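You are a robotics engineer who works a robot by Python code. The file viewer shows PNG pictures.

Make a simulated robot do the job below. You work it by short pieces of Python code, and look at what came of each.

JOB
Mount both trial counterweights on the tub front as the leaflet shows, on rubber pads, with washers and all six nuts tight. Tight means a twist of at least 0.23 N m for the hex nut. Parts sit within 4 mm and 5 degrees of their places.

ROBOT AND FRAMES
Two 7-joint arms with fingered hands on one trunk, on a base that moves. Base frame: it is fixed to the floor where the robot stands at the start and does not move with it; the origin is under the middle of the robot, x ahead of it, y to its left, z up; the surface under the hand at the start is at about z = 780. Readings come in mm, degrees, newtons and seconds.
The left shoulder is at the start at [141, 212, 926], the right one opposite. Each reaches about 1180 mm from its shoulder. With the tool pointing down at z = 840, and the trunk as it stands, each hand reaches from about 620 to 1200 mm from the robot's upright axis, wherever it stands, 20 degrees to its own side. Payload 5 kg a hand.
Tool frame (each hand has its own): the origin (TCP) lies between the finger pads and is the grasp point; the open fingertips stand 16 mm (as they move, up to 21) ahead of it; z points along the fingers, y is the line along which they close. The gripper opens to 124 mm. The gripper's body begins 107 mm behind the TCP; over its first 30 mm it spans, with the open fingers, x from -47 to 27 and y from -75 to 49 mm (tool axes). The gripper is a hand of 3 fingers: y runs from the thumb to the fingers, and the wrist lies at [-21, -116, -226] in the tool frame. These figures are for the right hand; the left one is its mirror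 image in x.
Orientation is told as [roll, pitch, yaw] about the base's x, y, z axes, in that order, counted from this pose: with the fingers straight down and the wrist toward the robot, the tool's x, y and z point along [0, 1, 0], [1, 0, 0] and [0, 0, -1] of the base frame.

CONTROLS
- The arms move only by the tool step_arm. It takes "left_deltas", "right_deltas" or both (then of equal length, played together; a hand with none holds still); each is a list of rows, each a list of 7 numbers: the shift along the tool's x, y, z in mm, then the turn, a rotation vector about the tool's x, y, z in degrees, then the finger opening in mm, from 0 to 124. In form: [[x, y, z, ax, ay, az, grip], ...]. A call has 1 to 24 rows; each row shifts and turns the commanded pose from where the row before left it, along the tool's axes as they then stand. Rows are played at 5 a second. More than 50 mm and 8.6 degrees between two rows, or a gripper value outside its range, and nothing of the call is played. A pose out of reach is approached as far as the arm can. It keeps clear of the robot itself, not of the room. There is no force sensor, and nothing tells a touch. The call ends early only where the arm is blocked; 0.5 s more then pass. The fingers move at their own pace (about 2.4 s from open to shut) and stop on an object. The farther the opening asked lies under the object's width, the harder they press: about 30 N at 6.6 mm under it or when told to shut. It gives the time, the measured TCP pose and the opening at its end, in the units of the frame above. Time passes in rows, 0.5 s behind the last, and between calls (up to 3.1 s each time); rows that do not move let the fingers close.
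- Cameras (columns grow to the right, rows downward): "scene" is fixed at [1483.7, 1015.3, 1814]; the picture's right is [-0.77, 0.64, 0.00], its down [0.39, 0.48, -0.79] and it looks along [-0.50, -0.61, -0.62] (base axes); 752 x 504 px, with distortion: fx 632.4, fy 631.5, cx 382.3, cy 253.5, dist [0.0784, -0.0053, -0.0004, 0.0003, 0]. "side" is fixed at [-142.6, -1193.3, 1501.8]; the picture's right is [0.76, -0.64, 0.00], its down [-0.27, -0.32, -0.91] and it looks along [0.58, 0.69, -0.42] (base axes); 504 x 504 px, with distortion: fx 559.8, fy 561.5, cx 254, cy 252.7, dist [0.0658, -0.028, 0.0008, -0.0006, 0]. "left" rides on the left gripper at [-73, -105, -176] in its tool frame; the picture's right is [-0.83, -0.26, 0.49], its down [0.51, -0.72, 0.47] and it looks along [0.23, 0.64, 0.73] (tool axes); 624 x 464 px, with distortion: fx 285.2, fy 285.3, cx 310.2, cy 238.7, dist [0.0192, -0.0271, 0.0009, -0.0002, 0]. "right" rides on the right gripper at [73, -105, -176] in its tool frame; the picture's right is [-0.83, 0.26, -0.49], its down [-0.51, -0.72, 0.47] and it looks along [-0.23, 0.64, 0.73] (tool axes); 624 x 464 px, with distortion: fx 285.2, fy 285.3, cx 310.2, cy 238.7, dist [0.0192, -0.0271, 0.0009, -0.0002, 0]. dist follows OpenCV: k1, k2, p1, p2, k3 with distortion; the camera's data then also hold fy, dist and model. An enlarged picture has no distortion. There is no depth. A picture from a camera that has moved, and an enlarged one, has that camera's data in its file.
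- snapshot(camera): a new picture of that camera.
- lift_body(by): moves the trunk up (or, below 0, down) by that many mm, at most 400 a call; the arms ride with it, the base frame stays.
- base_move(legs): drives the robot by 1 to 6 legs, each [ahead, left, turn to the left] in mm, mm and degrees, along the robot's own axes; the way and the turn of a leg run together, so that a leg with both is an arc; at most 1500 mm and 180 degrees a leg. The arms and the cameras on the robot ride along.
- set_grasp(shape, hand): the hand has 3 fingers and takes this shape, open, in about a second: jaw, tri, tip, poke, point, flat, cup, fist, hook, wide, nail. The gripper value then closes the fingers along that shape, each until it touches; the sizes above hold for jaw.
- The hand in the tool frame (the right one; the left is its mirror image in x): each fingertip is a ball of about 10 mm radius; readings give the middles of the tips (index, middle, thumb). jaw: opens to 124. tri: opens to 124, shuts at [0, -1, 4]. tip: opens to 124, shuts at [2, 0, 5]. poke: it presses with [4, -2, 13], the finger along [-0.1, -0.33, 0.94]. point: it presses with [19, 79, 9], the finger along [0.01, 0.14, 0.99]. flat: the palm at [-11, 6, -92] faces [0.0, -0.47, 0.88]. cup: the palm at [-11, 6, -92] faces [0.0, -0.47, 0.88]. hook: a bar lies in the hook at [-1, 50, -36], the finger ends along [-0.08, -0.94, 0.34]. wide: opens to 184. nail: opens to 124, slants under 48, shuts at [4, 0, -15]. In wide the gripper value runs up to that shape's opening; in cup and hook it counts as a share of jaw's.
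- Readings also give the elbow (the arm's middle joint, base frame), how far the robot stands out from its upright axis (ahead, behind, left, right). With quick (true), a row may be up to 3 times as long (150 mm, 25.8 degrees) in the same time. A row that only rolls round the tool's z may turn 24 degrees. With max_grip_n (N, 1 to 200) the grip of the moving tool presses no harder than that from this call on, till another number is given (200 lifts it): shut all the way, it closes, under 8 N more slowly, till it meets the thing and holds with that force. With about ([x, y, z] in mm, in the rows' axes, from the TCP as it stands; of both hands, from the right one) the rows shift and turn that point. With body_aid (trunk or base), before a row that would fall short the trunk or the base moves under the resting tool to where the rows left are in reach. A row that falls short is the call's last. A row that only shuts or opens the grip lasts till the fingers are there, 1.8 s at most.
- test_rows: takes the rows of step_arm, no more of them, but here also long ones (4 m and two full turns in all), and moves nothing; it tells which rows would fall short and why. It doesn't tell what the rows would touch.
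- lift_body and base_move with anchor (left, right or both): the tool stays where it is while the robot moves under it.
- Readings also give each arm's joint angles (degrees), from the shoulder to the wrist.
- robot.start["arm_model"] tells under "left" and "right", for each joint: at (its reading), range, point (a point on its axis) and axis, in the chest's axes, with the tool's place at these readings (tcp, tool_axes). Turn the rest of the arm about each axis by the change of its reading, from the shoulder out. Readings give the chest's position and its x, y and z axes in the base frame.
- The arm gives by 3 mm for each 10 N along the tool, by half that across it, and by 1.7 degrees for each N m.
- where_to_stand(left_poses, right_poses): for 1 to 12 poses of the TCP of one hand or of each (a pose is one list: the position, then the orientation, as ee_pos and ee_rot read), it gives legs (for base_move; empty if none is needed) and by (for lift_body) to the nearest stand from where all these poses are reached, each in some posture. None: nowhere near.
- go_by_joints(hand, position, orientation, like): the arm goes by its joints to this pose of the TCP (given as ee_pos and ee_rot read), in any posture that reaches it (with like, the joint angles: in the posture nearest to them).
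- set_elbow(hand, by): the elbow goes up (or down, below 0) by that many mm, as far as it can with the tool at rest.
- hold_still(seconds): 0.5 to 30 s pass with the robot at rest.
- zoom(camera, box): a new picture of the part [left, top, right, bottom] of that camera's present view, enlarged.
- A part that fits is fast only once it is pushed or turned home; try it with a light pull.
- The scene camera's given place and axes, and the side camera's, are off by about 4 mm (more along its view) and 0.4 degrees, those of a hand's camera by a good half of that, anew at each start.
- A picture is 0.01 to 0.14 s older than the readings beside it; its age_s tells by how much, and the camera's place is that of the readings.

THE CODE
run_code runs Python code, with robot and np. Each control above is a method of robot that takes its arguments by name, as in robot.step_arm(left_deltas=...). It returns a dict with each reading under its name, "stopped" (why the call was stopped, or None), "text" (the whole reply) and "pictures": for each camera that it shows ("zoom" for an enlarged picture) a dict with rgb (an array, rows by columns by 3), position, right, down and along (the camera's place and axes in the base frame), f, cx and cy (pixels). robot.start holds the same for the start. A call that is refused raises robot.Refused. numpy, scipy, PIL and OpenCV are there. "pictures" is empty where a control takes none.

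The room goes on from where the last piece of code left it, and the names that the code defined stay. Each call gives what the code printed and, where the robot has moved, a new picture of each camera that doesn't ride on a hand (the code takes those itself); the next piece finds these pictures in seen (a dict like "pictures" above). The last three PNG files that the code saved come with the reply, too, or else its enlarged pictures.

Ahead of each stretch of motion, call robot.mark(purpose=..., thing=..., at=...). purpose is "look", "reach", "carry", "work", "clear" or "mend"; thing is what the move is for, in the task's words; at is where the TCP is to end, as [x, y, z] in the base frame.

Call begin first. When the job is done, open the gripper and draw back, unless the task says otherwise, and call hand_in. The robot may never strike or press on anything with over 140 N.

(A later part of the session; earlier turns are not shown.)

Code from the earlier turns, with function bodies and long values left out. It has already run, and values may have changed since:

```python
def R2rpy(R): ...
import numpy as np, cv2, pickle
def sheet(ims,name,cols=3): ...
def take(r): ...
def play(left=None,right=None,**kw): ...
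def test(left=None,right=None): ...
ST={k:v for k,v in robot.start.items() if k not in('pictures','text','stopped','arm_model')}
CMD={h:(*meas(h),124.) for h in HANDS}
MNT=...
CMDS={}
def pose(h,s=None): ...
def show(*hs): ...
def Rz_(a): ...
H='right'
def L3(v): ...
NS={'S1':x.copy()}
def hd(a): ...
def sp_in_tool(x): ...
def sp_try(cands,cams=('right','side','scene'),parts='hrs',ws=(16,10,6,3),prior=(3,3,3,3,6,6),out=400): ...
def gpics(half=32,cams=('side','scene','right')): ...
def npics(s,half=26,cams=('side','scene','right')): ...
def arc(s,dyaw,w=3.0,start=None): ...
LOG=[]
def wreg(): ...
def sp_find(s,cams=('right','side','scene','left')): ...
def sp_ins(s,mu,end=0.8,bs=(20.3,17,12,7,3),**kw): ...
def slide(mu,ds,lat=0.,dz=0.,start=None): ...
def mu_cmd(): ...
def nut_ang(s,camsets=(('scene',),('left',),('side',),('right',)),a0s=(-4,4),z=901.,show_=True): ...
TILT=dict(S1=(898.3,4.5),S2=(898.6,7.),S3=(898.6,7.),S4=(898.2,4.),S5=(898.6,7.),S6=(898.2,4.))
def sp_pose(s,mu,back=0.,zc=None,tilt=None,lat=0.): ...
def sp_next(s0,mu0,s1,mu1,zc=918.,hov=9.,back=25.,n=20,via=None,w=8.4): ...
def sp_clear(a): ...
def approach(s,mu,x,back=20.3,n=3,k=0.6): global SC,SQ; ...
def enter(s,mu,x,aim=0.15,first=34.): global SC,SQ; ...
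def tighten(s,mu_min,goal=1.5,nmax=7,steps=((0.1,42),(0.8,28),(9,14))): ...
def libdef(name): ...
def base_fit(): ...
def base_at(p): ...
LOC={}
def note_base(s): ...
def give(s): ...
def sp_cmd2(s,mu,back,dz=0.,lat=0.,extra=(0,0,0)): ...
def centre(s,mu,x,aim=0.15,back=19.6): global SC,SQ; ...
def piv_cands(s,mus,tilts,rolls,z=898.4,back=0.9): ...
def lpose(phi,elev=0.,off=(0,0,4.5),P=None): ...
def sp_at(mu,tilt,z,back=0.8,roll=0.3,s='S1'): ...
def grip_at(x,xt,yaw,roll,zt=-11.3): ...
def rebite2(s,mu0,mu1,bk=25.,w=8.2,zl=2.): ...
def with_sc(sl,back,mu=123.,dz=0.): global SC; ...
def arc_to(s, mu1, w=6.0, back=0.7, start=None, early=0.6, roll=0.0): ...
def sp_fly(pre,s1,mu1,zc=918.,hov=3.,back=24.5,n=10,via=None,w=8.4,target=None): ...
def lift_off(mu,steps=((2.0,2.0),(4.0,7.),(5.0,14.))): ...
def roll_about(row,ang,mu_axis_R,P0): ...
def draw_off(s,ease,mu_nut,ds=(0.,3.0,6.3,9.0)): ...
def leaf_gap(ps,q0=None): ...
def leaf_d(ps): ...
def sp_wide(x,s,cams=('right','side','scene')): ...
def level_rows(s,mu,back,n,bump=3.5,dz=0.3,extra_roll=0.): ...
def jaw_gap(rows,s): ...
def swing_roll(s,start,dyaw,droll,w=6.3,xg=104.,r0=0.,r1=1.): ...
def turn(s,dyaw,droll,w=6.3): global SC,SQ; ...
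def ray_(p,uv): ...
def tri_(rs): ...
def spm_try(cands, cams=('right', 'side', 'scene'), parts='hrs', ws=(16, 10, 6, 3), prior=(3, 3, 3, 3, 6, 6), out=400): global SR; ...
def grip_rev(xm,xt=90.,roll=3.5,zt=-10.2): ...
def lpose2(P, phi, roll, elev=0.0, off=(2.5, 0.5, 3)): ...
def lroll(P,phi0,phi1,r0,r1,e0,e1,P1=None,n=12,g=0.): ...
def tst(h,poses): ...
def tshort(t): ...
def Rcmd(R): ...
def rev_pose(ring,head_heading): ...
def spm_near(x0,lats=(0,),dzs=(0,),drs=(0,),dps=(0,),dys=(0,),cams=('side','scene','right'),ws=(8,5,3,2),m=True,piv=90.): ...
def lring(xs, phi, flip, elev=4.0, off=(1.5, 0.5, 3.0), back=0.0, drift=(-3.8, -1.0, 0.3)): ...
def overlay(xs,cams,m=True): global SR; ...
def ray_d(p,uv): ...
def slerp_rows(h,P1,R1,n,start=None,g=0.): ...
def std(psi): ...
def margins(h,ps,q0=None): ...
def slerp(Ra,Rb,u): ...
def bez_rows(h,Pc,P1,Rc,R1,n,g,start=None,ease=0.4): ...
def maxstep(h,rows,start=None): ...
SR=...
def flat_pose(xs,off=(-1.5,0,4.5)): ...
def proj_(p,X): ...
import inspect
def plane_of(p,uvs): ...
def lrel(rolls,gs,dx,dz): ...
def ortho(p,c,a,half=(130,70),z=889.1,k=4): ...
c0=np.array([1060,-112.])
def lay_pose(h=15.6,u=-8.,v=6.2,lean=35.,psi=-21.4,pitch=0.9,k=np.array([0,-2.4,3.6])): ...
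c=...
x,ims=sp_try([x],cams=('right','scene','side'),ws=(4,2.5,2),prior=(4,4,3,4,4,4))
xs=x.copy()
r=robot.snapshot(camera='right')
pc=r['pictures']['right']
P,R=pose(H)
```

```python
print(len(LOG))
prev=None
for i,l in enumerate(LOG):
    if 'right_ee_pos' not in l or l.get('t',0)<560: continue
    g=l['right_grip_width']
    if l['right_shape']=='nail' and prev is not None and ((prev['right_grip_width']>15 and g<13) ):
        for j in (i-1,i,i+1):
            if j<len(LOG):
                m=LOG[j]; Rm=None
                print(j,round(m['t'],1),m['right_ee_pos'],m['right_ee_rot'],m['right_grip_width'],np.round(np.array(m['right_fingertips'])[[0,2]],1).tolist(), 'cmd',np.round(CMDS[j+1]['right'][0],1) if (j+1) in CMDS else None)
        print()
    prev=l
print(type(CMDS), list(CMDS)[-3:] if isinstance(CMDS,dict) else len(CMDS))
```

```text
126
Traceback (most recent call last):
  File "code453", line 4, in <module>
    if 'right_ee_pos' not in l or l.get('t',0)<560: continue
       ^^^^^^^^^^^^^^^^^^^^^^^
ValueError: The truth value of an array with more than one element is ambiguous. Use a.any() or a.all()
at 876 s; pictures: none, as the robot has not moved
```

```python
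LL=[l for l in LOG if isinstance(l,dict) and 'right_ee_pos' in l]
print(len(LL),LL[0]['t'])
prev=None
for i,l in enumerate(LL):
    g=l['right_grip_width']
    if l['right_shape']=='nail' and prev is not None and ((prev['right_grip_width']>15 and g<13) ):
        for j in (i-1,i,i+1):
            if j<len(LL):
                m=LL[j]
                print(j,round(m['t'],1),m['right_ee_pos'],m['right_ee_rot'],m['right_grip_width'],np.round(np.array(m['right_fingertips'])[[0,2]],1).tolist())
        print()
    prev=l
print(LL[-1]['text'][:1500])
```

```text
96 670.9
38 749.3 [1146.9, 164.7, 896.2] [6.0, 0.8, -45.0] 25.3 [[6.2, 21.4, -15.0], [3.0, -23.0, -16.6]]
39 750.6 [1146.8, 164.3, 896.7] [6.1, 0.8, -45.0] 11.0 [[5.7, 14.6, -14.7], [3.1, -17.7, -17.2]]
40 752.4 [1147.0, 164.6, 895.8] [6.0, 0.8, -45.0] 8.9 [[5.8, 12.6, -13.2], [3.1, -17.7, -17.2]]

46 766.6 [1060.1, 182.2, 894.2] [4.5, -2.7, 13.9] 25.0 [[5.3, 23.3, -14.5], [2.7, -22.2, -17.5]]
47 768.4 [1061.0, 182.1, 895.3] [4.7, -4.6, 13.8] 10.2 [[5.8, 12.4, -13.6], [2.9, -17.9, -17.4]]
48 770.1 [1059.7, 183.9, 892.7] [4.6, -4.6, 13.8] 8.1 [[5.8, 12.4, -13.6], [3.0, -16.5, -17.1]]

59 792.2 [906.2, 247.6, 895.3] [4.9, -0.9, -43.8] 25.2 [[4.8, 22.2, -13.1], [3.2, -22.7, -16.0]]
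60 793.8 [906.0, 247.1, 897.5] [5.0, -0.9, -43.8] 9.4 [[6.2, 14.4, -13.9], [2.9, -16.6, -17.0]]
61 795.4 [905.1, 245.7, 895.4] [4.9, -0.8, -43.7] 9.1 [[4.7, 13.8, -14.5], [2.9, -16.6, -17.0]]

77 830.8 [713.2, -391.8, 834.2] [16.8, -4.9, -23.4] 26.0 [[4.3, 23.5, -14.7], [3.1, -24.2, -16.5]]
78 833.2 [719.0, -387.4, 811.7] [16.2, -5.2, -23.2] 11.6 [[6.1, 14.0, -15.5], [3.1, -18.1, -16.9]]
79 834.5 [718.3, -387.5, 831.6] [16.1, -5.2, -23.2] 7.3 [[6.2, 12.6, -13.7], [3.4, -18.5, -16.2]]

94 873.2 [1079.4, -135.7, 883.1] [0.6, -1.4, -27.2] 28.7 [[4.6, 23.9, -13.9], [2.7, -25.0, -16.5]]
95 875.3 [1077.8, -133.6, 886.5] [0.5, -1.4, -27.2] 1.6 [[6.9, 5.9, -16.8], [2.7, -12.6, -19.0]]

t: 875.3
left_ee_pos: [971.0, 520.7, 1050.4]
left_ee_rot: [-94.0, -18.5, -4.1]
left_grip_width: 51.3
left_shape: jaw
left_fingertips: [[-8.2, 35.9, 5.0], [15.7, 36.8, 4.8], [-0.2, -37.0, 3.7]]
left_joint angles: [105.1, 77.6, -106.1, 93.1, -125.9, -48.0, -74.7]
left_elbow: [552.9, 948.4, 1189.5]
right_ee_pos: [1077.8, -133.6, 886.5]
right_ee_rot: [0.5, -1.4, -27.2]
right_grip_width: 1.6
right_shape: nail
right_fingertips: [[6.9, 5.9, -16.8], [-12.6, -4.5, -62.3], [2.7, -12.6, -19.0]]
right_joint angles: [117.2, 21.6, -108.6, 50.5, 72.0, -46.1, 51.3]
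right_elbow: [531.4, -132.7, 1213.8]
right joints allow a turn about the tool's z of: [50.0, -50.0]
trunk travel left (down, up): [-425.0, 138.0]
robot x, y, heading: [142.7, 379.4, -18.7]
stands out: [1113.0, 262.0, 759.0, 446.0]
chest position: [196.1, 360.7, 1240.3]
chest axes: [[0.8373, -0.2854, -0.4664], [0.3225, 0.9466, -0.0002], [0.4416, -0.1503, 0.8845]]
at 876 s; pictures: none, as the robot has not moved
```

```python
Pg,Rg,Qg=grip_at(xs,89,-3,0.3,-9.3); out=hd(xs[3]-90); print(Pg,R2rpy(Rg) if 'R2rpy' in globals() else '')
off=np.array([-0.2,1.8,-1.0])
p,Rc,_=CMD['right']; t=Pg-off; R1=Rcmd(Rg)
rows=[]
for uxy,z,g in ((0.0,p[2]+7,10),(0.12,p[2]+17,20),(0.42,p[2]+21,28),(0.76,p[2]+21,28),(0.96,p[2]+17,28),(1,t[2]+9,28),(1,t[2]+3,28),(1,t[2],28)):
    rows.append((np.r_[p[:2]+(t[:2]-p[:2])*uxy,z],slerp(Rc,R1,uxy),float(g)))
for d in (3,8,13,18,22,24):
    rows.append((t+d*out+(d/24)*1.0*hd(xs[3]),R1,28.))
print(test(right=rows)[:30],maxstep('right',rows)); print(t,p)
robot.mark(purpose='mend',thing='spanner',at=L3(rows[-1][0]))
r=play(right=rows,max_grip_n=6); show('right')
c=[xs+np.r_[l*out,dy,0,0]-np.r_[(Rz_(dy)@hd(xs[3])-hd(xs[3]))*89,0,0,0] for l in (12,16,20) for dy in (-6,-3,0,3,6)]
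x,ims=sp_try(c,cams=('right','scene','side'),ws=(12,8,5,3),prior=(5,5,2,4,3,3))
x,ims=sp_try([x],cams=('right','scene','side'),ws=(4,2.5,2),prior=(4,4,3,4,4,4))
sheet(ims[1:3]+ims[4:7]+ims[8:9]+gpics(),'b.png')
for sx in (0,90,187.7):
    q=x[:3]+SR(x)@np.array([sx,0,0]); print(sx,q.round(1),'u,v',((q[:2]-c0)@hd(71)[:2]).round(1),((q[:2]-c0)@hd(-19)[:2]).round(1))
```

```text
[1028.98 -137.52  884.01] [  0.51   0.03 -21.23]
every row is in reach
right fi (np.float64(2.1), np.float64(17.0))
[1029.18 -139.32  885.01] [1078.98 -136.82  884.16]
right p [1052.5 -143.6  884.8] rpy [  0.8   0.1 -21.6] dp [ 0.17  2.2  -0.17] dr [ 0.21  0.1  -0.2 ] g 27.8 tips [[5.0, 24.5, -14.3], [-12.2, -4.9, -56.8], [2.9, -24.8, -15.8]] q [117, 26, -107, 56, 74, -45, 44] elb [508.0, -160.0, 1215.0]
stop 335 t 879.2 chest [196.8, 359.6, 1240.8] base [142.7, 379.4, -18.7]
spanner [1015.79 -222.9   892.38   69.78    0.91    0.67] 288 373 world pitch 0.6 roll 0.9 in tool [-87.17  -4.93  -8.69] yaw/pitch/roll [-1.39  0.14  0.85] tips [[91.4, -31.6, 6.3], [74.8, -1.1, 48.3], [90.5, 17.8, 7.1]]
spanner [1015.79 -222.89  892.33   69.78    0.9     0.6 ] 304 370 world pitch 0.6 roll 0.9 in tool [-87.16  -4.92  -8.64] yaw/pitch/roll [-1.38  0.12  0.77] tips [[91.4, -31.6, 6.3], [74.8, -1.2, 48.3], [90.5, 17.8, 7.1]]
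0 [1015.8 -222.9  892.3] u,v -119.2 -5.7
90 [1046.9 -138.4  893.3] u,v -29.3 -3.8
187.7 [1080.7  -46.8  894.4] u,v 68.4 -1.7
at 879 s; pictures: scene, side, b.png
```

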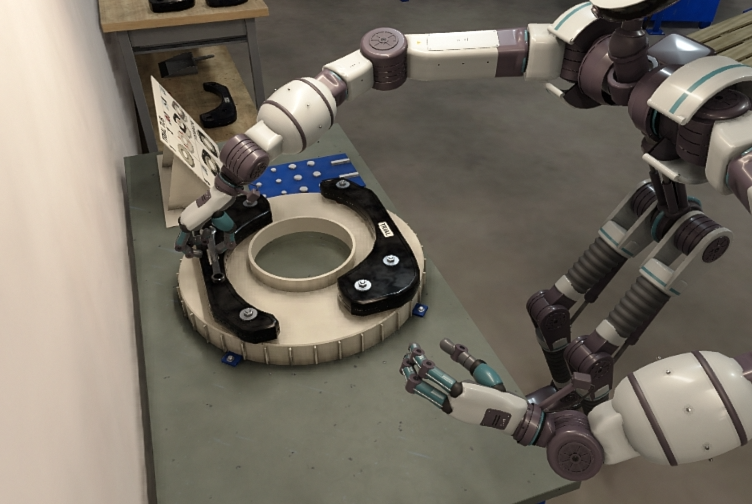

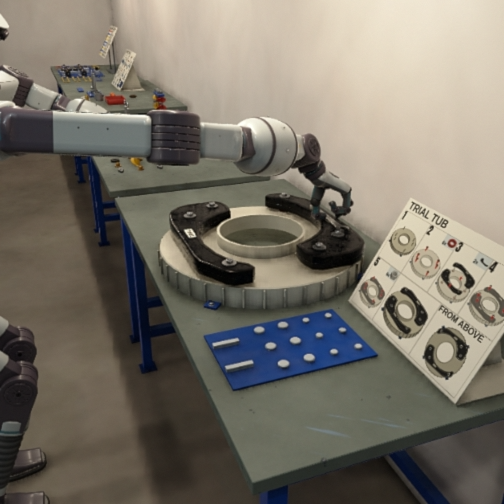

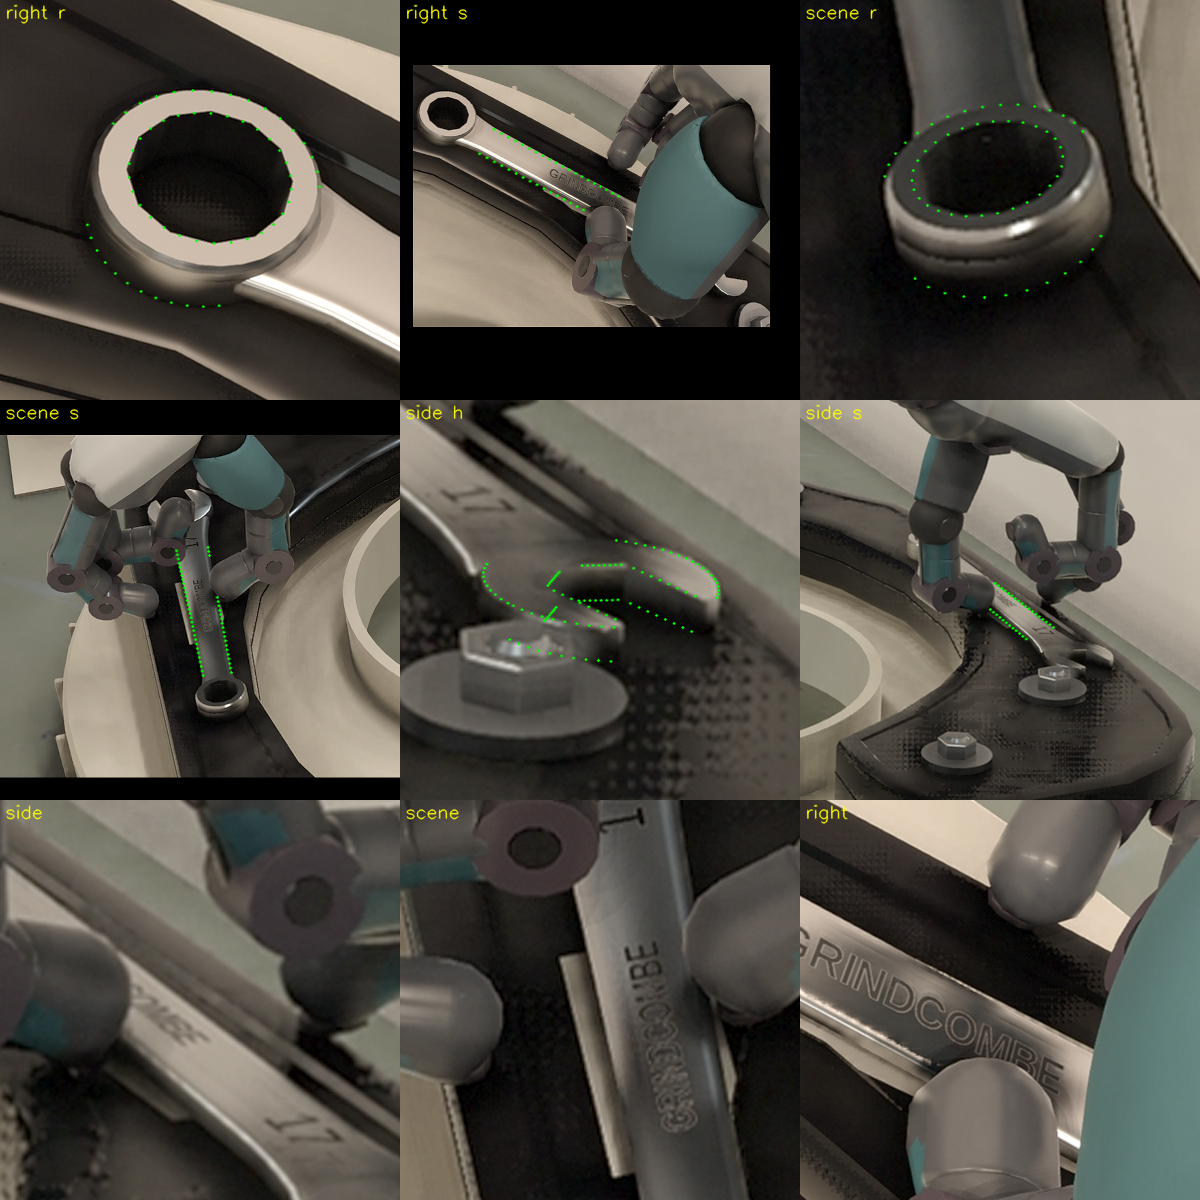

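```python
xs=x.copy()
Pg,Rg,Qg=grip_at(xs,89,-3,0.8,-11.3); print(Pg,R2rpy(Rg))
P,R=pose(H); p,Rc,_=CMD['right']; off=P-p; off[2]=-0.7
t=Pg-off; R1=Rc@R.T@Rg if False else Rcmd(Rg)
rows=[(p+(t-p)*np.array([u,u,w]),slerp(Rc,R1,u),g) for u,w,g in ((0.45,0,23.),(0.85,0.2,23.),(1,0.65,23.),(1,1,23.))]
robot.mark(purpose='mend',thing='spanner',at=L3(rows[-1][0]))
r=play(right=rows); show('right')
x,ims=sp_try([xs],cams=('right','scene','side'),ws=(4,2.5,2),prior=(4,4,3,4,4,4))
sheet(gpics(half=26),'b.png')
```

```text
[1044.43 -142.44  882.01] [  0.57   0.01 -23.52]
right p [1044.3 -142.6  882.7] rpy [  0.9  -0.  -23.4] dp [ 0.01  2.09 -0.05] dr [ 0.2  -0.01  0.3 ] g 23.1 tips [[5.4, 21.0, -14.5], [-12.4, -4.3, -57.0], [4.0, -22.8, -15.9]] q [117, 27, -107, 58, 72, -46, 49] elb [500.0, -166.0, 1220.0]
stop 336 t 880.3 chest [196.6, 359.7, 1240.8] base [142.7, 379.4, -18.7]
spanner [1015.96 -223.03  892.29   69.9     0.76    0.17] 276 359 world pitch 0.7 roll 0.4 in tool [-84.95   5.98 -10.89] yaw/pitch/roll [-3.29  0.2   0.47] tips [[89.3, -20.2, 4.1], [72.9, 6.5, 46.3], [90.4, 23.7, 5.1]]
at 880 s; pictures: scene, side, b.png
```

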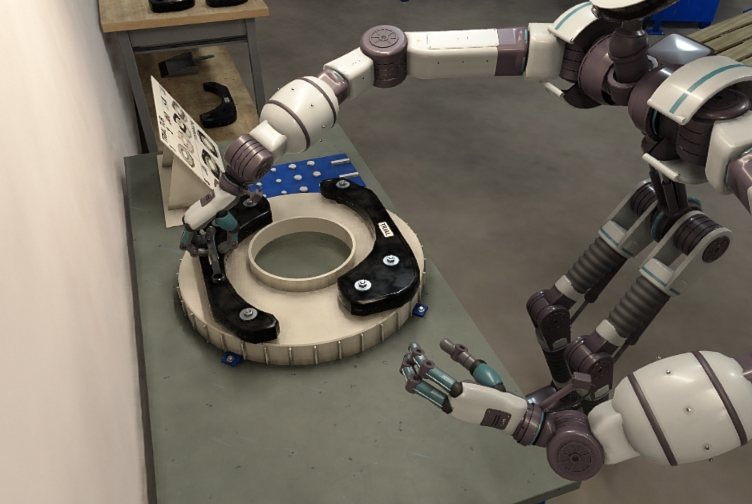

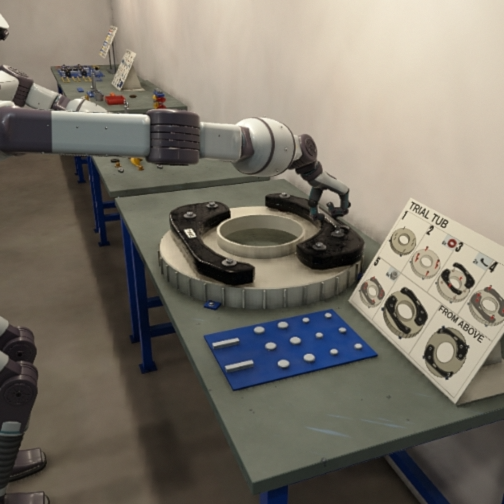

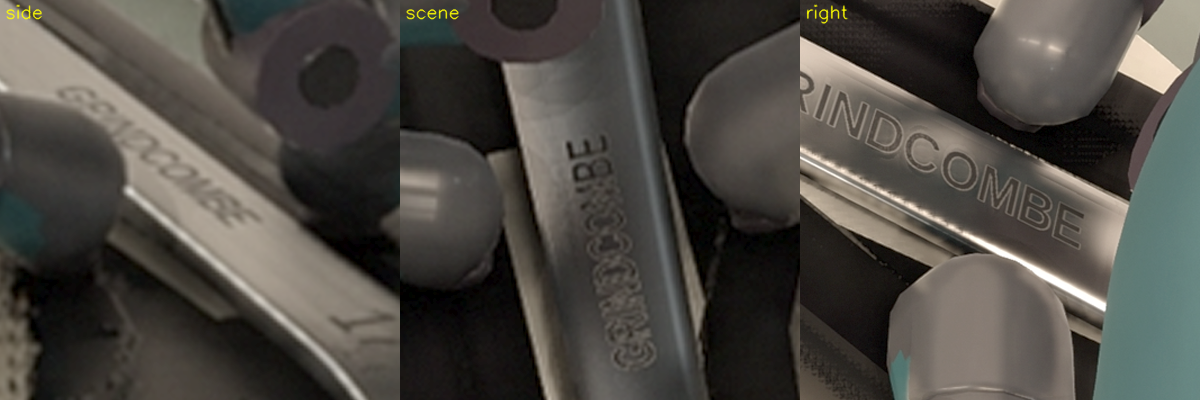

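```python
p,Rc,g=CMD['right']; t=p+np.array([0,0,-2.0])+0.4*out
robot.mark(purpose='mend',thing='spanner',at=L3(t))
r=play(right=[(t,Rc,g)]); show('right'); print(LOG[-1]['right_ee_pos'])
x,ims=sp_try([xs],cams=('right','scene','side'),ws=(4,2.5,2),prior=(4,4,3,4,4,4))
sheet(gpics(half=26),'b.png')
```

```text
right p [1044.9 -143.9  881.6] rpy [  0.9  -0.  -23.5] dp [0.28 0.87 0.92] dr [ 0.21 -0.03  0.2 ] g 24.3 tips [[4.2, 22.4, -14.9], [-12.4, -4.3, -57.0], [2.8, -22.0, -16.0]] q [118, 27, -110, 58, 73, -45, 49] elb [502.0, -164.0, 1224.0]
stop 337 t 881.1 chest [196.7, 360.7, 1242.5] base [142.8, 379.4, -18.7]
[1044.4, -143.7, 882.0]
spanner [1015.58 -223.31  892.3    69.78    0.6     0.08] 285 362 world pitch 0.5 roll 0.3 in tool [-84.35   4.78 -11.96] yaw/pitch/roll [-3.28  0.33  0.34] tips [[87.4, -22.6, 3.6], [72.1, 5.2, 45.4], [88.5, 21.8, 4.4]]
at 881 s; pictures: scene, side, b.png
```

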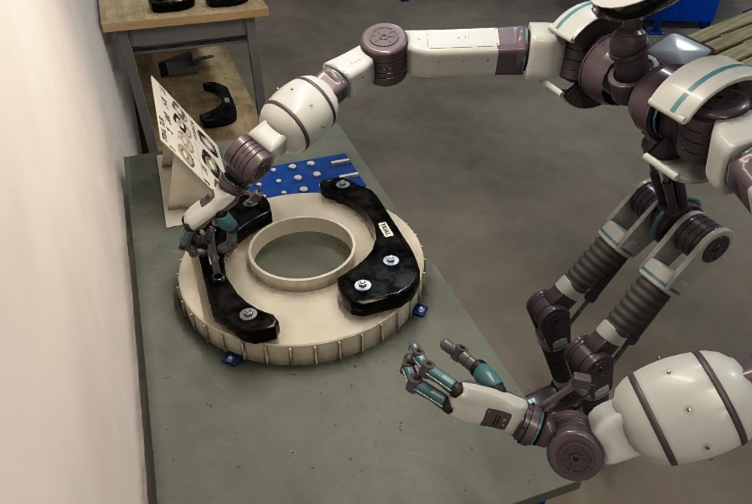

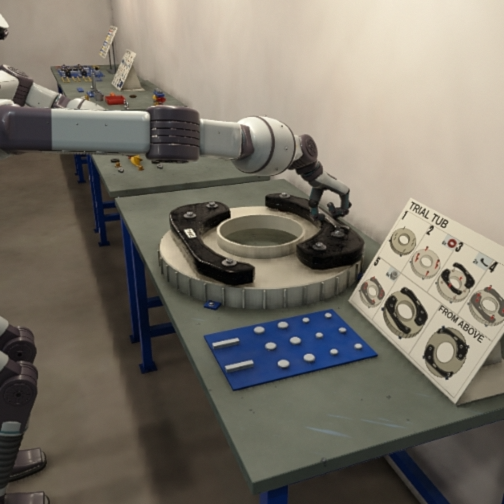

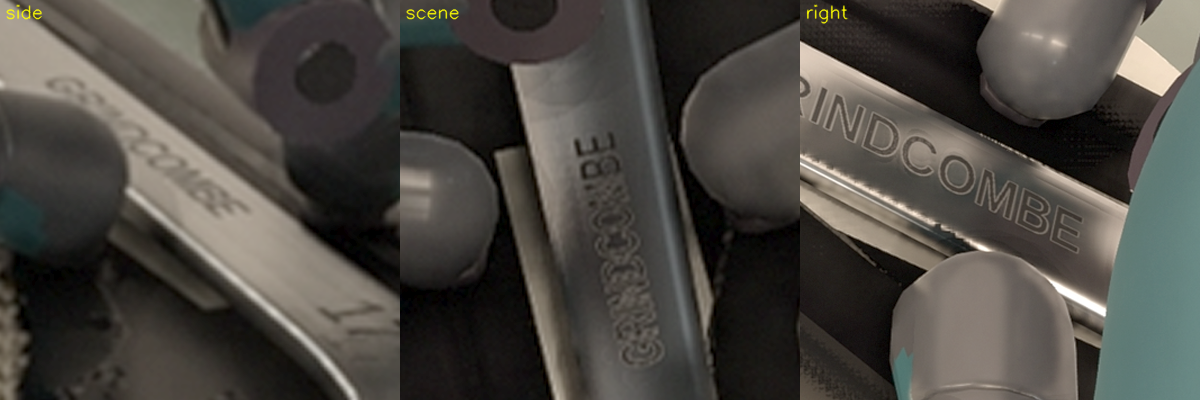

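```python
p,Rc,g=CMD['right']; t=p+np.array([0,0,0.3])-0.8*out+0.6*hd(xs[3])
robot.mark(purpose='mend',thing='spanner',at=L3(t))
r=play(right=[(t,Rc,g),(t,Rc,0.),(t,Rc,0.),(t,Rc,0.)],max_grip_n=6); show('right')
x,ims=sp_try([xs],cams=('right','scene','side'),ws=(8,4,2.5,2),prior=(4,4,3,4,4,6))
x,ims=sp_try([x],cams=('right','scene','side'),ws=(4,2.5,2),prior=(4,4,3,4,4,6))
sheet(ims[1:3]+ims[6:7]+gpics(half=26),'b.png')
```

```text
right p [1044.9 -142.3  881.4] rpy [  0.9  -0.  -23.5] dp [0.77 1.67 0.43] dr [ 0.22 -0.05  0.18] g 13.5 tips [[6.4, 14.3, -15.3], [-12.4, -3.8, -59.0], [2.7, -18.4, -17.4]] q [118, 27, -110, 58, 73, -45, 50] elb [502.0, -166.0, 1222.0]
stop 338 t 882.4 chest [197.0, 360.8, 1242.2] base [142.7, 379.4, -18.7]
spanner [1016.17 -222.33  892.03   70.11    1.02    0.12] 247 340 world pitch 0.9 roll 0.5 in tool [-84.67   5.65 -11.9 ] yaw/pitch/roll [-3.62 -0.03  0.56] tips [[90.3, -14.4, 3.5], [72.8, 5.3, 47.0], [88.7, 18.5, 5.3]]
spanner [1016.14 -222.3   892.07   70.11    1.03    0.16] 244 340 world pitch 0.9 roll 0.5 in tool [-84.66   5.61 -11.94] yaw/pitch/roll [-3.62 -0.03  0.59] tips [[90.3, -14.4, 3.5], [72.7, 5.3, 47.0], [88.7, 18.5, 5.2]]
at 882 s; pictures: scene, side, b.png
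```

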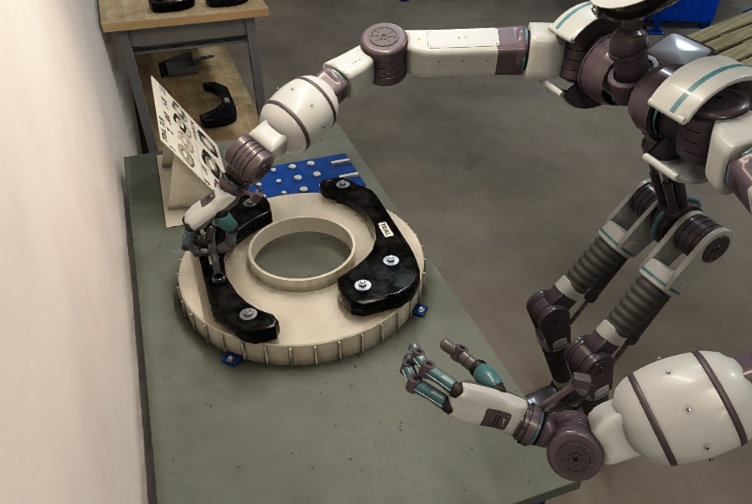

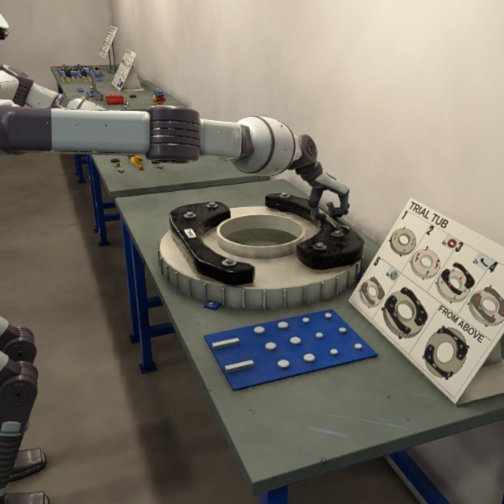

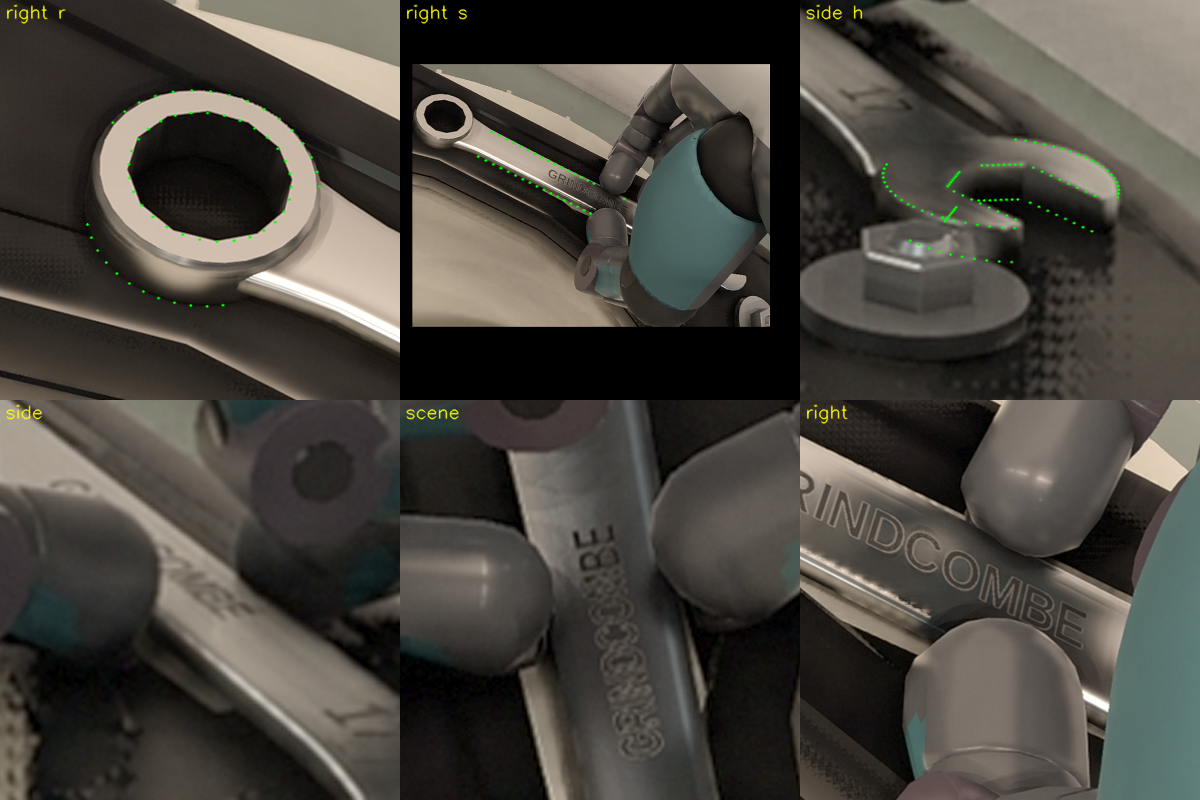

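```python
p,Rc,g=CMD['right']; xp=x.copy()
rows=[(p+np.array([0,0,z]),Rc,0.) for z in (3.5,8.5)]
robot.mark(purpose='mend',thing='spanner',at=L3(rows[-1][0]))
r=play(right=rows,max_grip_n=8); show('right')
c=[xp+np.array([0,0,dz,0,0,0]) for dz in (4,7.5)]
x,ims=sp_try(c,cams=('right','scene','side'),ws=(10,6,3,2),prior=(4,4,3,4,4,8))
x,ims=sp_try([x],cams=('right','scene','side'),ws=(4,2.5,2),prior=(4,4,3,4,4,6))
sheet(ims[1:3]+ims[6:7]+gpics(half=26),'b.png')
```

```text
right p [1043.7 -142.5  889.1] rpy [  0.8  -0.  -23.4] dp [-0.34  1.41 -0.43] dr [0.14 0.02 0.25] g 9.3 tips [[5.8, 12.8, -15.0], [-12.4, -3.7, -64.9], [3.0, -15.5, -16.8]] q [119, 27, -109, 59, 73, -46, 49] elb [501.0, -166.0, 1227.0]
stop 339 t 883.3 chest [197.1, 360.6, 1242.2] base [142.7, 379.4, -18.7]
spanner [1015.08 -222.4   898.59   70.1    -0.2    -2.14] 284 344 world pitch 0.5 roll -2.1 in tool [-84.53   5.48 -10.67] yaw/pitch/roll [-3.55  0.25 -2.04] tips [[89.7, -13.1, 4.3], [72.3, 2.8, 54.7], [88.6, 15.3, 7.1]]
spanner [1015.02 -222.4   898.65   70.08   -0.24   -2.17] 285 346 world pitch 0.5 roll -2.1 in tool [-84.54   5.42 -10.73] yaw/pitch/roll [-3.53  0.27 -2.08] tips [[89.7, -13.1, 4.2], [72.3, 2.7, 54.6], [88.6, 15.2, 7.0]]
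at 883 s; pictures: scene, side, b.png
```

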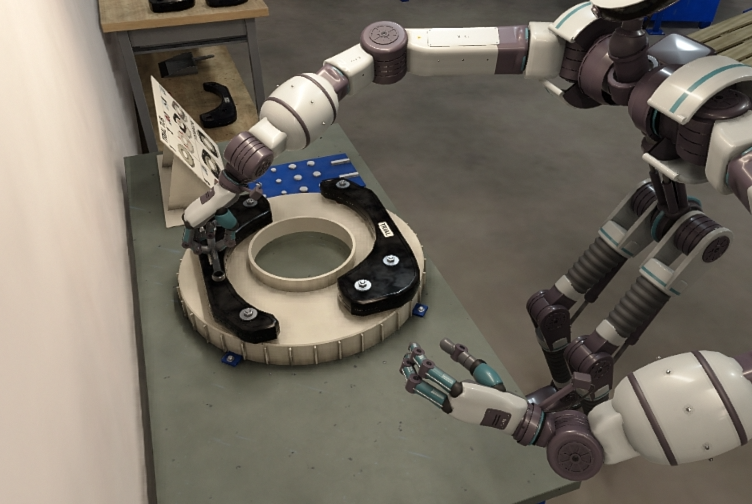

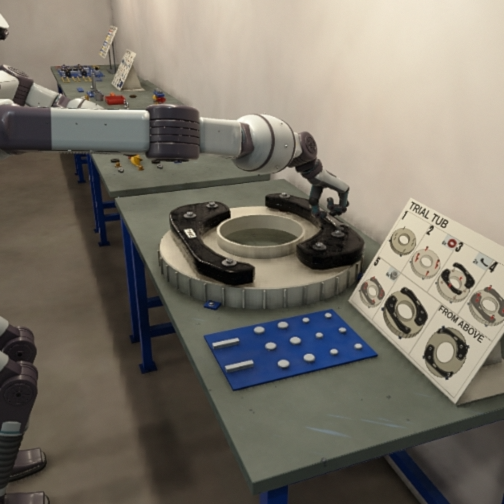

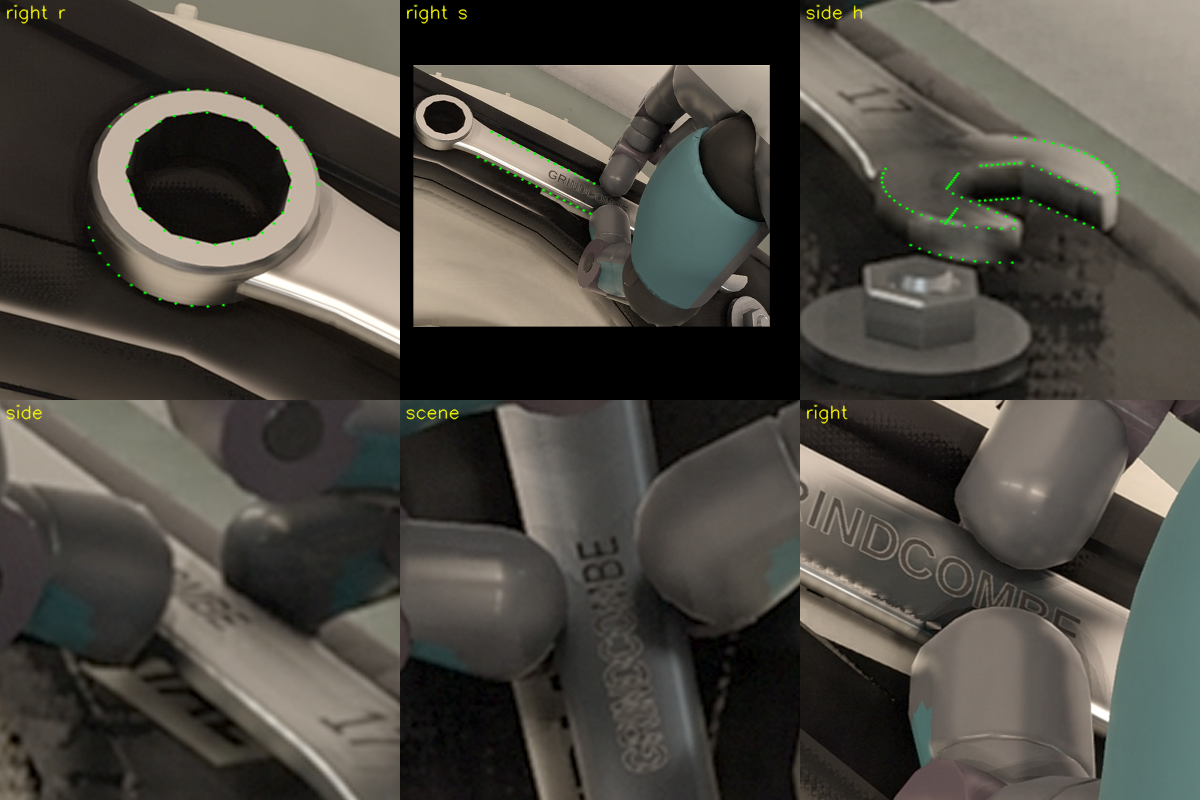

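```python
p,Rc,g=CMD['right']; xp=x.copy()
rows=[(p+np.array([0,0,z]),Rc,0.) for z in (2.5,5.)]
robot.mark(purpose='carry',thing='spanner',at=L3(rows[-1][0]))
r=play(right=rows,max_grip_n=13); show('right')
c=[xp+np.array([0,0,dz,0,0,0]) for dz in (3,5)]
x,ims=sp_try(c,cams=('right','scene','side'),ws=(10,6,3,2),prior=(4,4,3,4,4,8))
x,ims=sp_try([x],cams=('right','scene','side'),ws=(4,2.5,2),prior=(4,4,3,4,4,6))
sheet(ims[1:3]+ims[6:7]+gpics(half=26),'b.png')
SC,SQ=sp_in_tool(x); print(SC,mu_cmd(),NS['S3'],TILT['S3'],LOC.get('S3'))
```

```text
right p [1044.6 -142.4  893.2] rpy [  0.8   0.  -23.5] dp [ 0.54  1.59 -1.3 ] dr [0.15 0.05 0.24] g 8.7 tips [[5.8, 12.8, -15.0], [-13.3, -4.0, -64.6], [3.0, -15.5, -16.8]] q [119, 27, -109, 59, 73, -46, 49] elb [506.0, -168.0, 1228.0]
stop 340 t 884.0 chest [197.2, 360.4, 1242.3] base [142.7, 379.4, -18.7]
spanner [1015.55 -222.11  903.48   69.93   -0.09   -1.48] 286 348 world pitch 0.4 roll -1.4 in tool [-84.58   5.07 -11.43] yaw/pitch/roll [-3.39  0.36 -1.41] tips [[89.7, -13.2, 3.8], [71.4, 3.5, 53.7], [88.6, 15.2, 6.3]]
spanner [1015.53 -222.07  903.6    69.91   -0.12   -1.47] 281 345 world pitch 0.4 roll -1.4 in tool [-84.55   5.03 -11.55] yaw/pitch/roll [-3.38  0.4  -1.42] tips [[89.7, -13.2, 3.8], [71.3, 3.5, 53.6], [88.6, 15.2, 6.2]]
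[-84.55   5.03 -11.55] 84.97584090651179 [ 872.2  -267.2   900.71   39.5    -1.67   -1.04] (898.7, 5.5) [array([-1.22, -0.76, -0.61]), array([-0.58, -0.14, -0.05]), array([-0.48,  1.06,  0.21])]
at 884 s; pictures: scene, side, b.png
```

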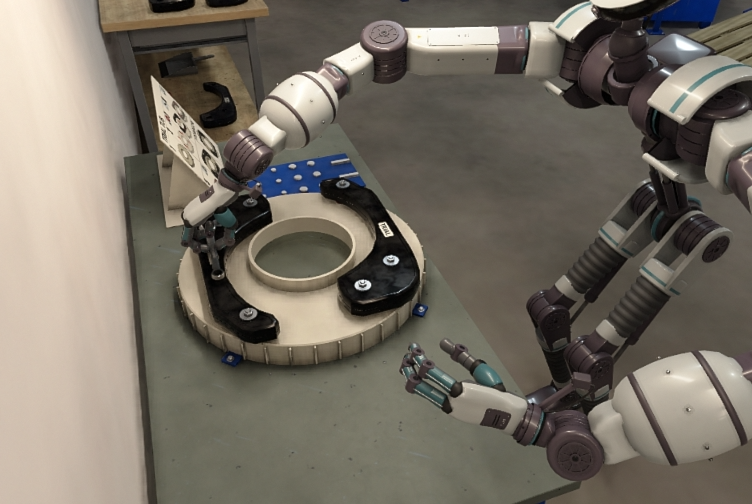

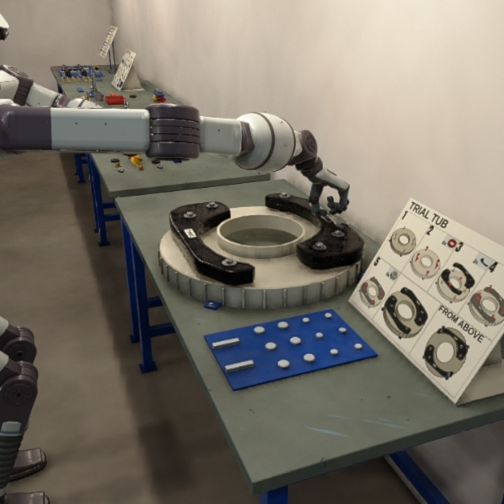

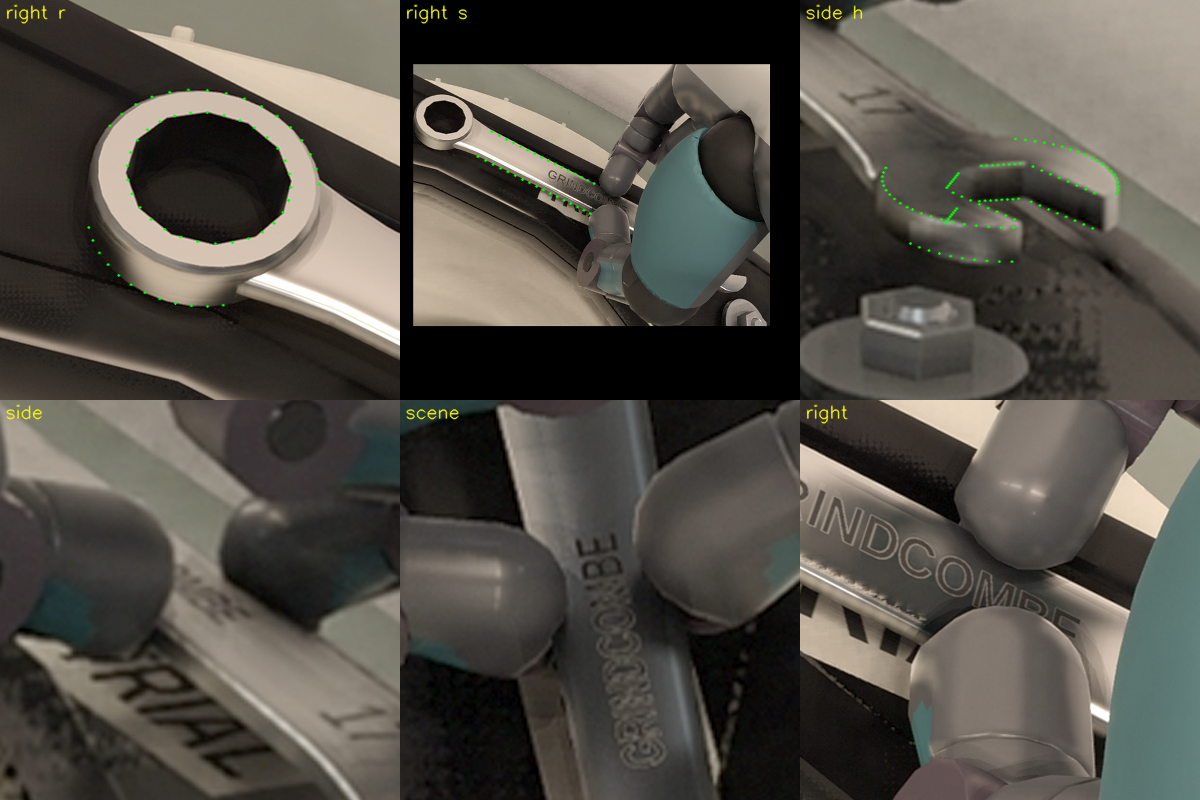

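```python
o=nut_ang('S3',camsets=(('scene',),('side',),('scene','side')))
sheet(o+npics('S3',half=22,cams=('side','scene')),'b.png')
p,Rc,_=CMD[H]
pre=[(p+np.array([0,0,6.]),Rc,0.)]
fl=sp_fly(pre,'S3',189.5,zc=916.,hov=4.,back=25.,n=14,via=np.array([900,-130.]),w=7.5)
print(len(fl),maxstep(H,fl),sp_clear(fl))
for q in fl:
    h_=q[0]+q[1]@SC; g_=q[0]+q[1]@(SC+SQ@np.array([188,0,0])); print(q[0].round(),h_.round(),g_.round())
ins=[sp_cmd2('S3',189.5,1.0)]
sw=arc('S3',-130,w=6,start=ins[-1])
print(margins(H,fl+ins+sw)); print(tshort(test(right=fl[:24])), leaf_d(fl) if False else '')
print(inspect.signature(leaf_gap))
```

```text
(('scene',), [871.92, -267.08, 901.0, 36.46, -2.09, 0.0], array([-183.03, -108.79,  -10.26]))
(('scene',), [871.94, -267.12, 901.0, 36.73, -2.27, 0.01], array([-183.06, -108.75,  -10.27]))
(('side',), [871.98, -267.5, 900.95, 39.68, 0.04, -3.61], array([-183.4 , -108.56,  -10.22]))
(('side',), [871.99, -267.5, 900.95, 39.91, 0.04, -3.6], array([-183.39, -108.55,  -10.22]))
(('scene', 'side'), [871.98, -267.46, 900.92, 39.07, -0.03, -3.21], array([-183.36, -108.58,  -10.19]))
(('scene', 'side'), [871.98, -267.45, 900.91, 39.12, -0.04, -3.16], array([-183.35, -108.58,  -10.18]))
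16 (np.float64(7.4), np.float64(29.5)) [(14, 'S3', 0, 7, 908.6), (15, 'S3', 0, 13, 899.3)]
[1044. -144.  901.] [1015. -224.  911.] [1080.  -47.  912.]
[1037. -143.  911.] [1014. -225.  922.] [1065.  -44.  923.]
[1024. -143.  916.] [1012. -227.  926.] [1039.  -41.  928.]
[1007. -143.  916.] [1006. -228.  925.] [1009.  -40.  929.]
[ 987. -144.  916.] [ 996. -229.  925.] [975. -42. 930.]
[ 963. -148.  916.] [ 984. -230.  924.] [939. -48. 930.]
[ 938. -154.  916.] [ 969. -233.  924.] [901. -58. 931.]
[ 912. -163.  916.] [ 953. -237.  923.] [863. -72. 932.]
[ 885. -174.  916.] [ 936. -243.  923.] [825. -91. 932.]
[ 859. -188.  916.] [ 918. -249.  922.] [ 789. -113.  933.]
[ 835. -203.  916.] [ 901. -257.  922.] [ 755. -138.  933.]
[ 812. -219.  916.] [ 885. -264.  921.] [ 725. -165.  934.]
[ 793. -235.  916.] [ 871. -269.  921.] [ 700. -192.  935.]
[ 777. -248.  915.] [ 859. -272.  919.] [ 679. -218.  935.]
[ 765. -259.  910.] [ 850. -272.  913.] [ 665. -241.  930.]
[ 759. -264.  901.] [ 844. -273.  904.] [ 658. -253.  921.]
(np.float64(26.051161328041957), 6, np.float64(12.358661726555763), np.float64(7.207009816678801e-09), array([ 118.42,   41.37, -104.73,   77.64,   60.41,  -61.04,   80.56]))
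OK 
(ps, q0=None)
at 884 s; pictures: scene, side, b.png
```

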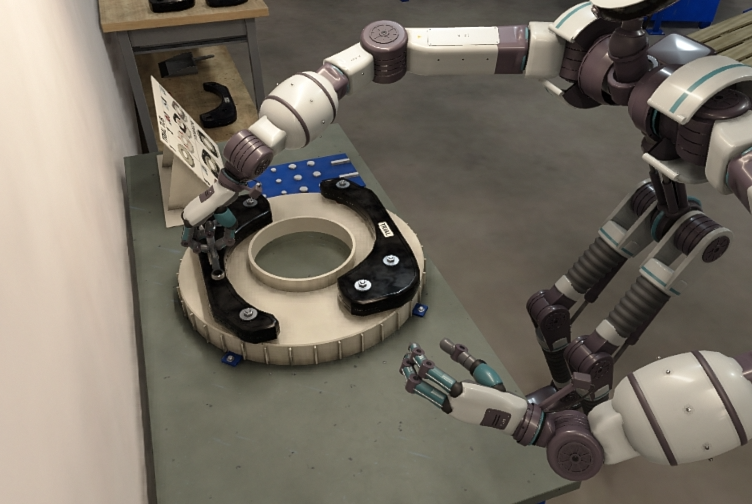

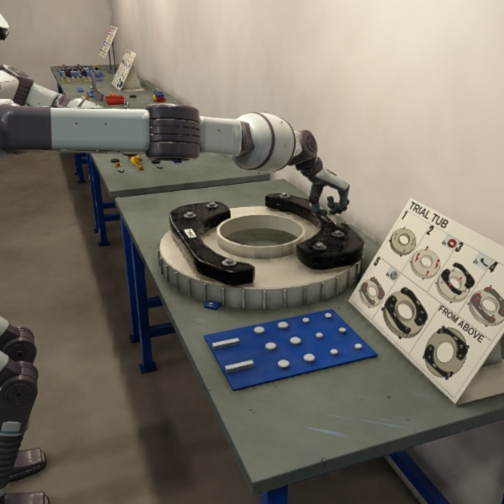

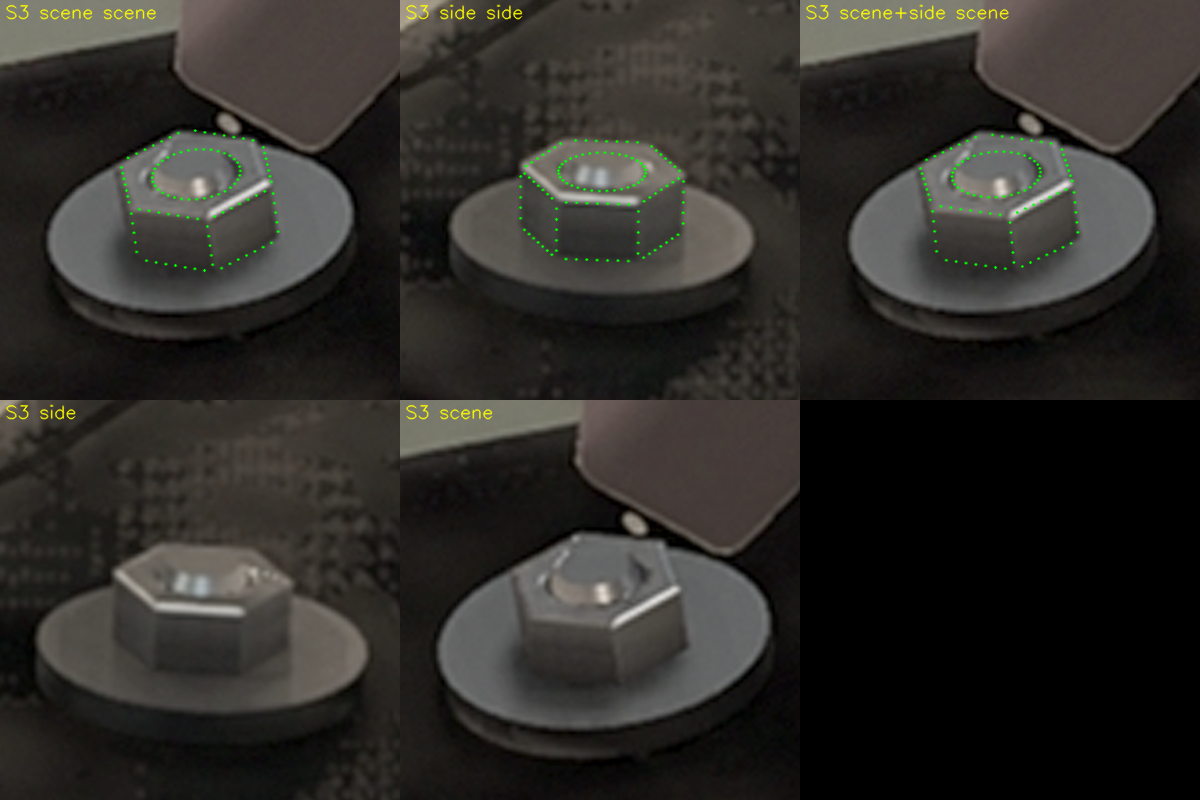

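```python
MU=189.0
fl=sp_fly(pre,'S3',MU,zc=914.,hov=11.,back=27.,n=15,via=np.array([900,-130.]),w=7.5)
fl+= [sp_cmd2('S3',MU,26.5,6.0),sp_cmd2('S3',MU,25.5,3.5)]
print(len(fl),maxstep(H,fl),sp_clear(fl),jaw_gap(fl[-4:],'S3'))
tt=test(right=fl); print(tshort(tt), leaf_d(fl))
if tt.startswith('every'):
    robot.mark(purpose='carry',thing='spanner',at=L3(fl[-1][0]))
    r=play(right=fl); show(H)
    x,ims=sp_find('S3',cams=('right','side','scene'))
    sheet(ims[:1]+ims[3:4]+ims[6:7]+npics('S3',half=26,cams=('side','scene','right')),'b.png'); print('give',np.round(give('S3'),2))
```

```text
18 (np.float64(7.4), np.float64(29.6)) [(15, 'S3', 0, 15, 906.3), (16, 'S3', 0, 14, 901.3), (17, 'S3', 0, 14, 898.8)] [[7.9, 15.9, 909.1], [8.7, 11.9, 905.1], [7.8, 6.9, 900.1], [6.9, 4.4, 897.6]]
OK 179.18548152046566
right p [ 758.5 -262.9  899.6] rpy [ 5.8  3.1 80.2] dp [-0.37  0.43 -0.53] dr [ 0.08  0.36 -0.13] g 8.4 tips [[6.1, 13.0, -13.4], [-13.3, -4.0, -64.6], [3.0, -15.5, -16.8]] q [109, 49, -88, 60, 121, -88, -89] elb [355.0, -277.0, 1182.0]
stop 341 t 887.9 chest [197.1, 359.5, 1237.5] base [142.7, 379.4, -18.7]
spanner [ 842.78 -272.46  900.    173.19    0.44    6.63] 435 508 world pitch 6.6 roll 0.4 in tool [-84.22   4.85  -9.23] yaw/pitch/roll [-3.26 -0.68 -2.37] tips [[89.8, -13.4, 2.5], [72.0, 2.5, 54.7], [88.3, 15.1, 7.2]]
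spanner [ 842.79 -272.48  899.99  173.17    0.47    6.63] 444 504 world pitch 6.6 roll 0.3 in tool [-84.24   4.83  -9.23] yaw/pitch/roll [-3.24 -0.68 -2.4 ] tips [[89.8, -13.4, 2.5], [72.0, 2.5, 54.7], [88.3, 15.1, 7.2]]
S3 {'mu': -171.45, 'back': 26.89, 'lat': 0.97, 'z': 899.65, 'tilt': 6.48, 'roll': -1.44}
give [0.29 0.63 0.15]
at 888 s; pictures: scene, side, b.png
```

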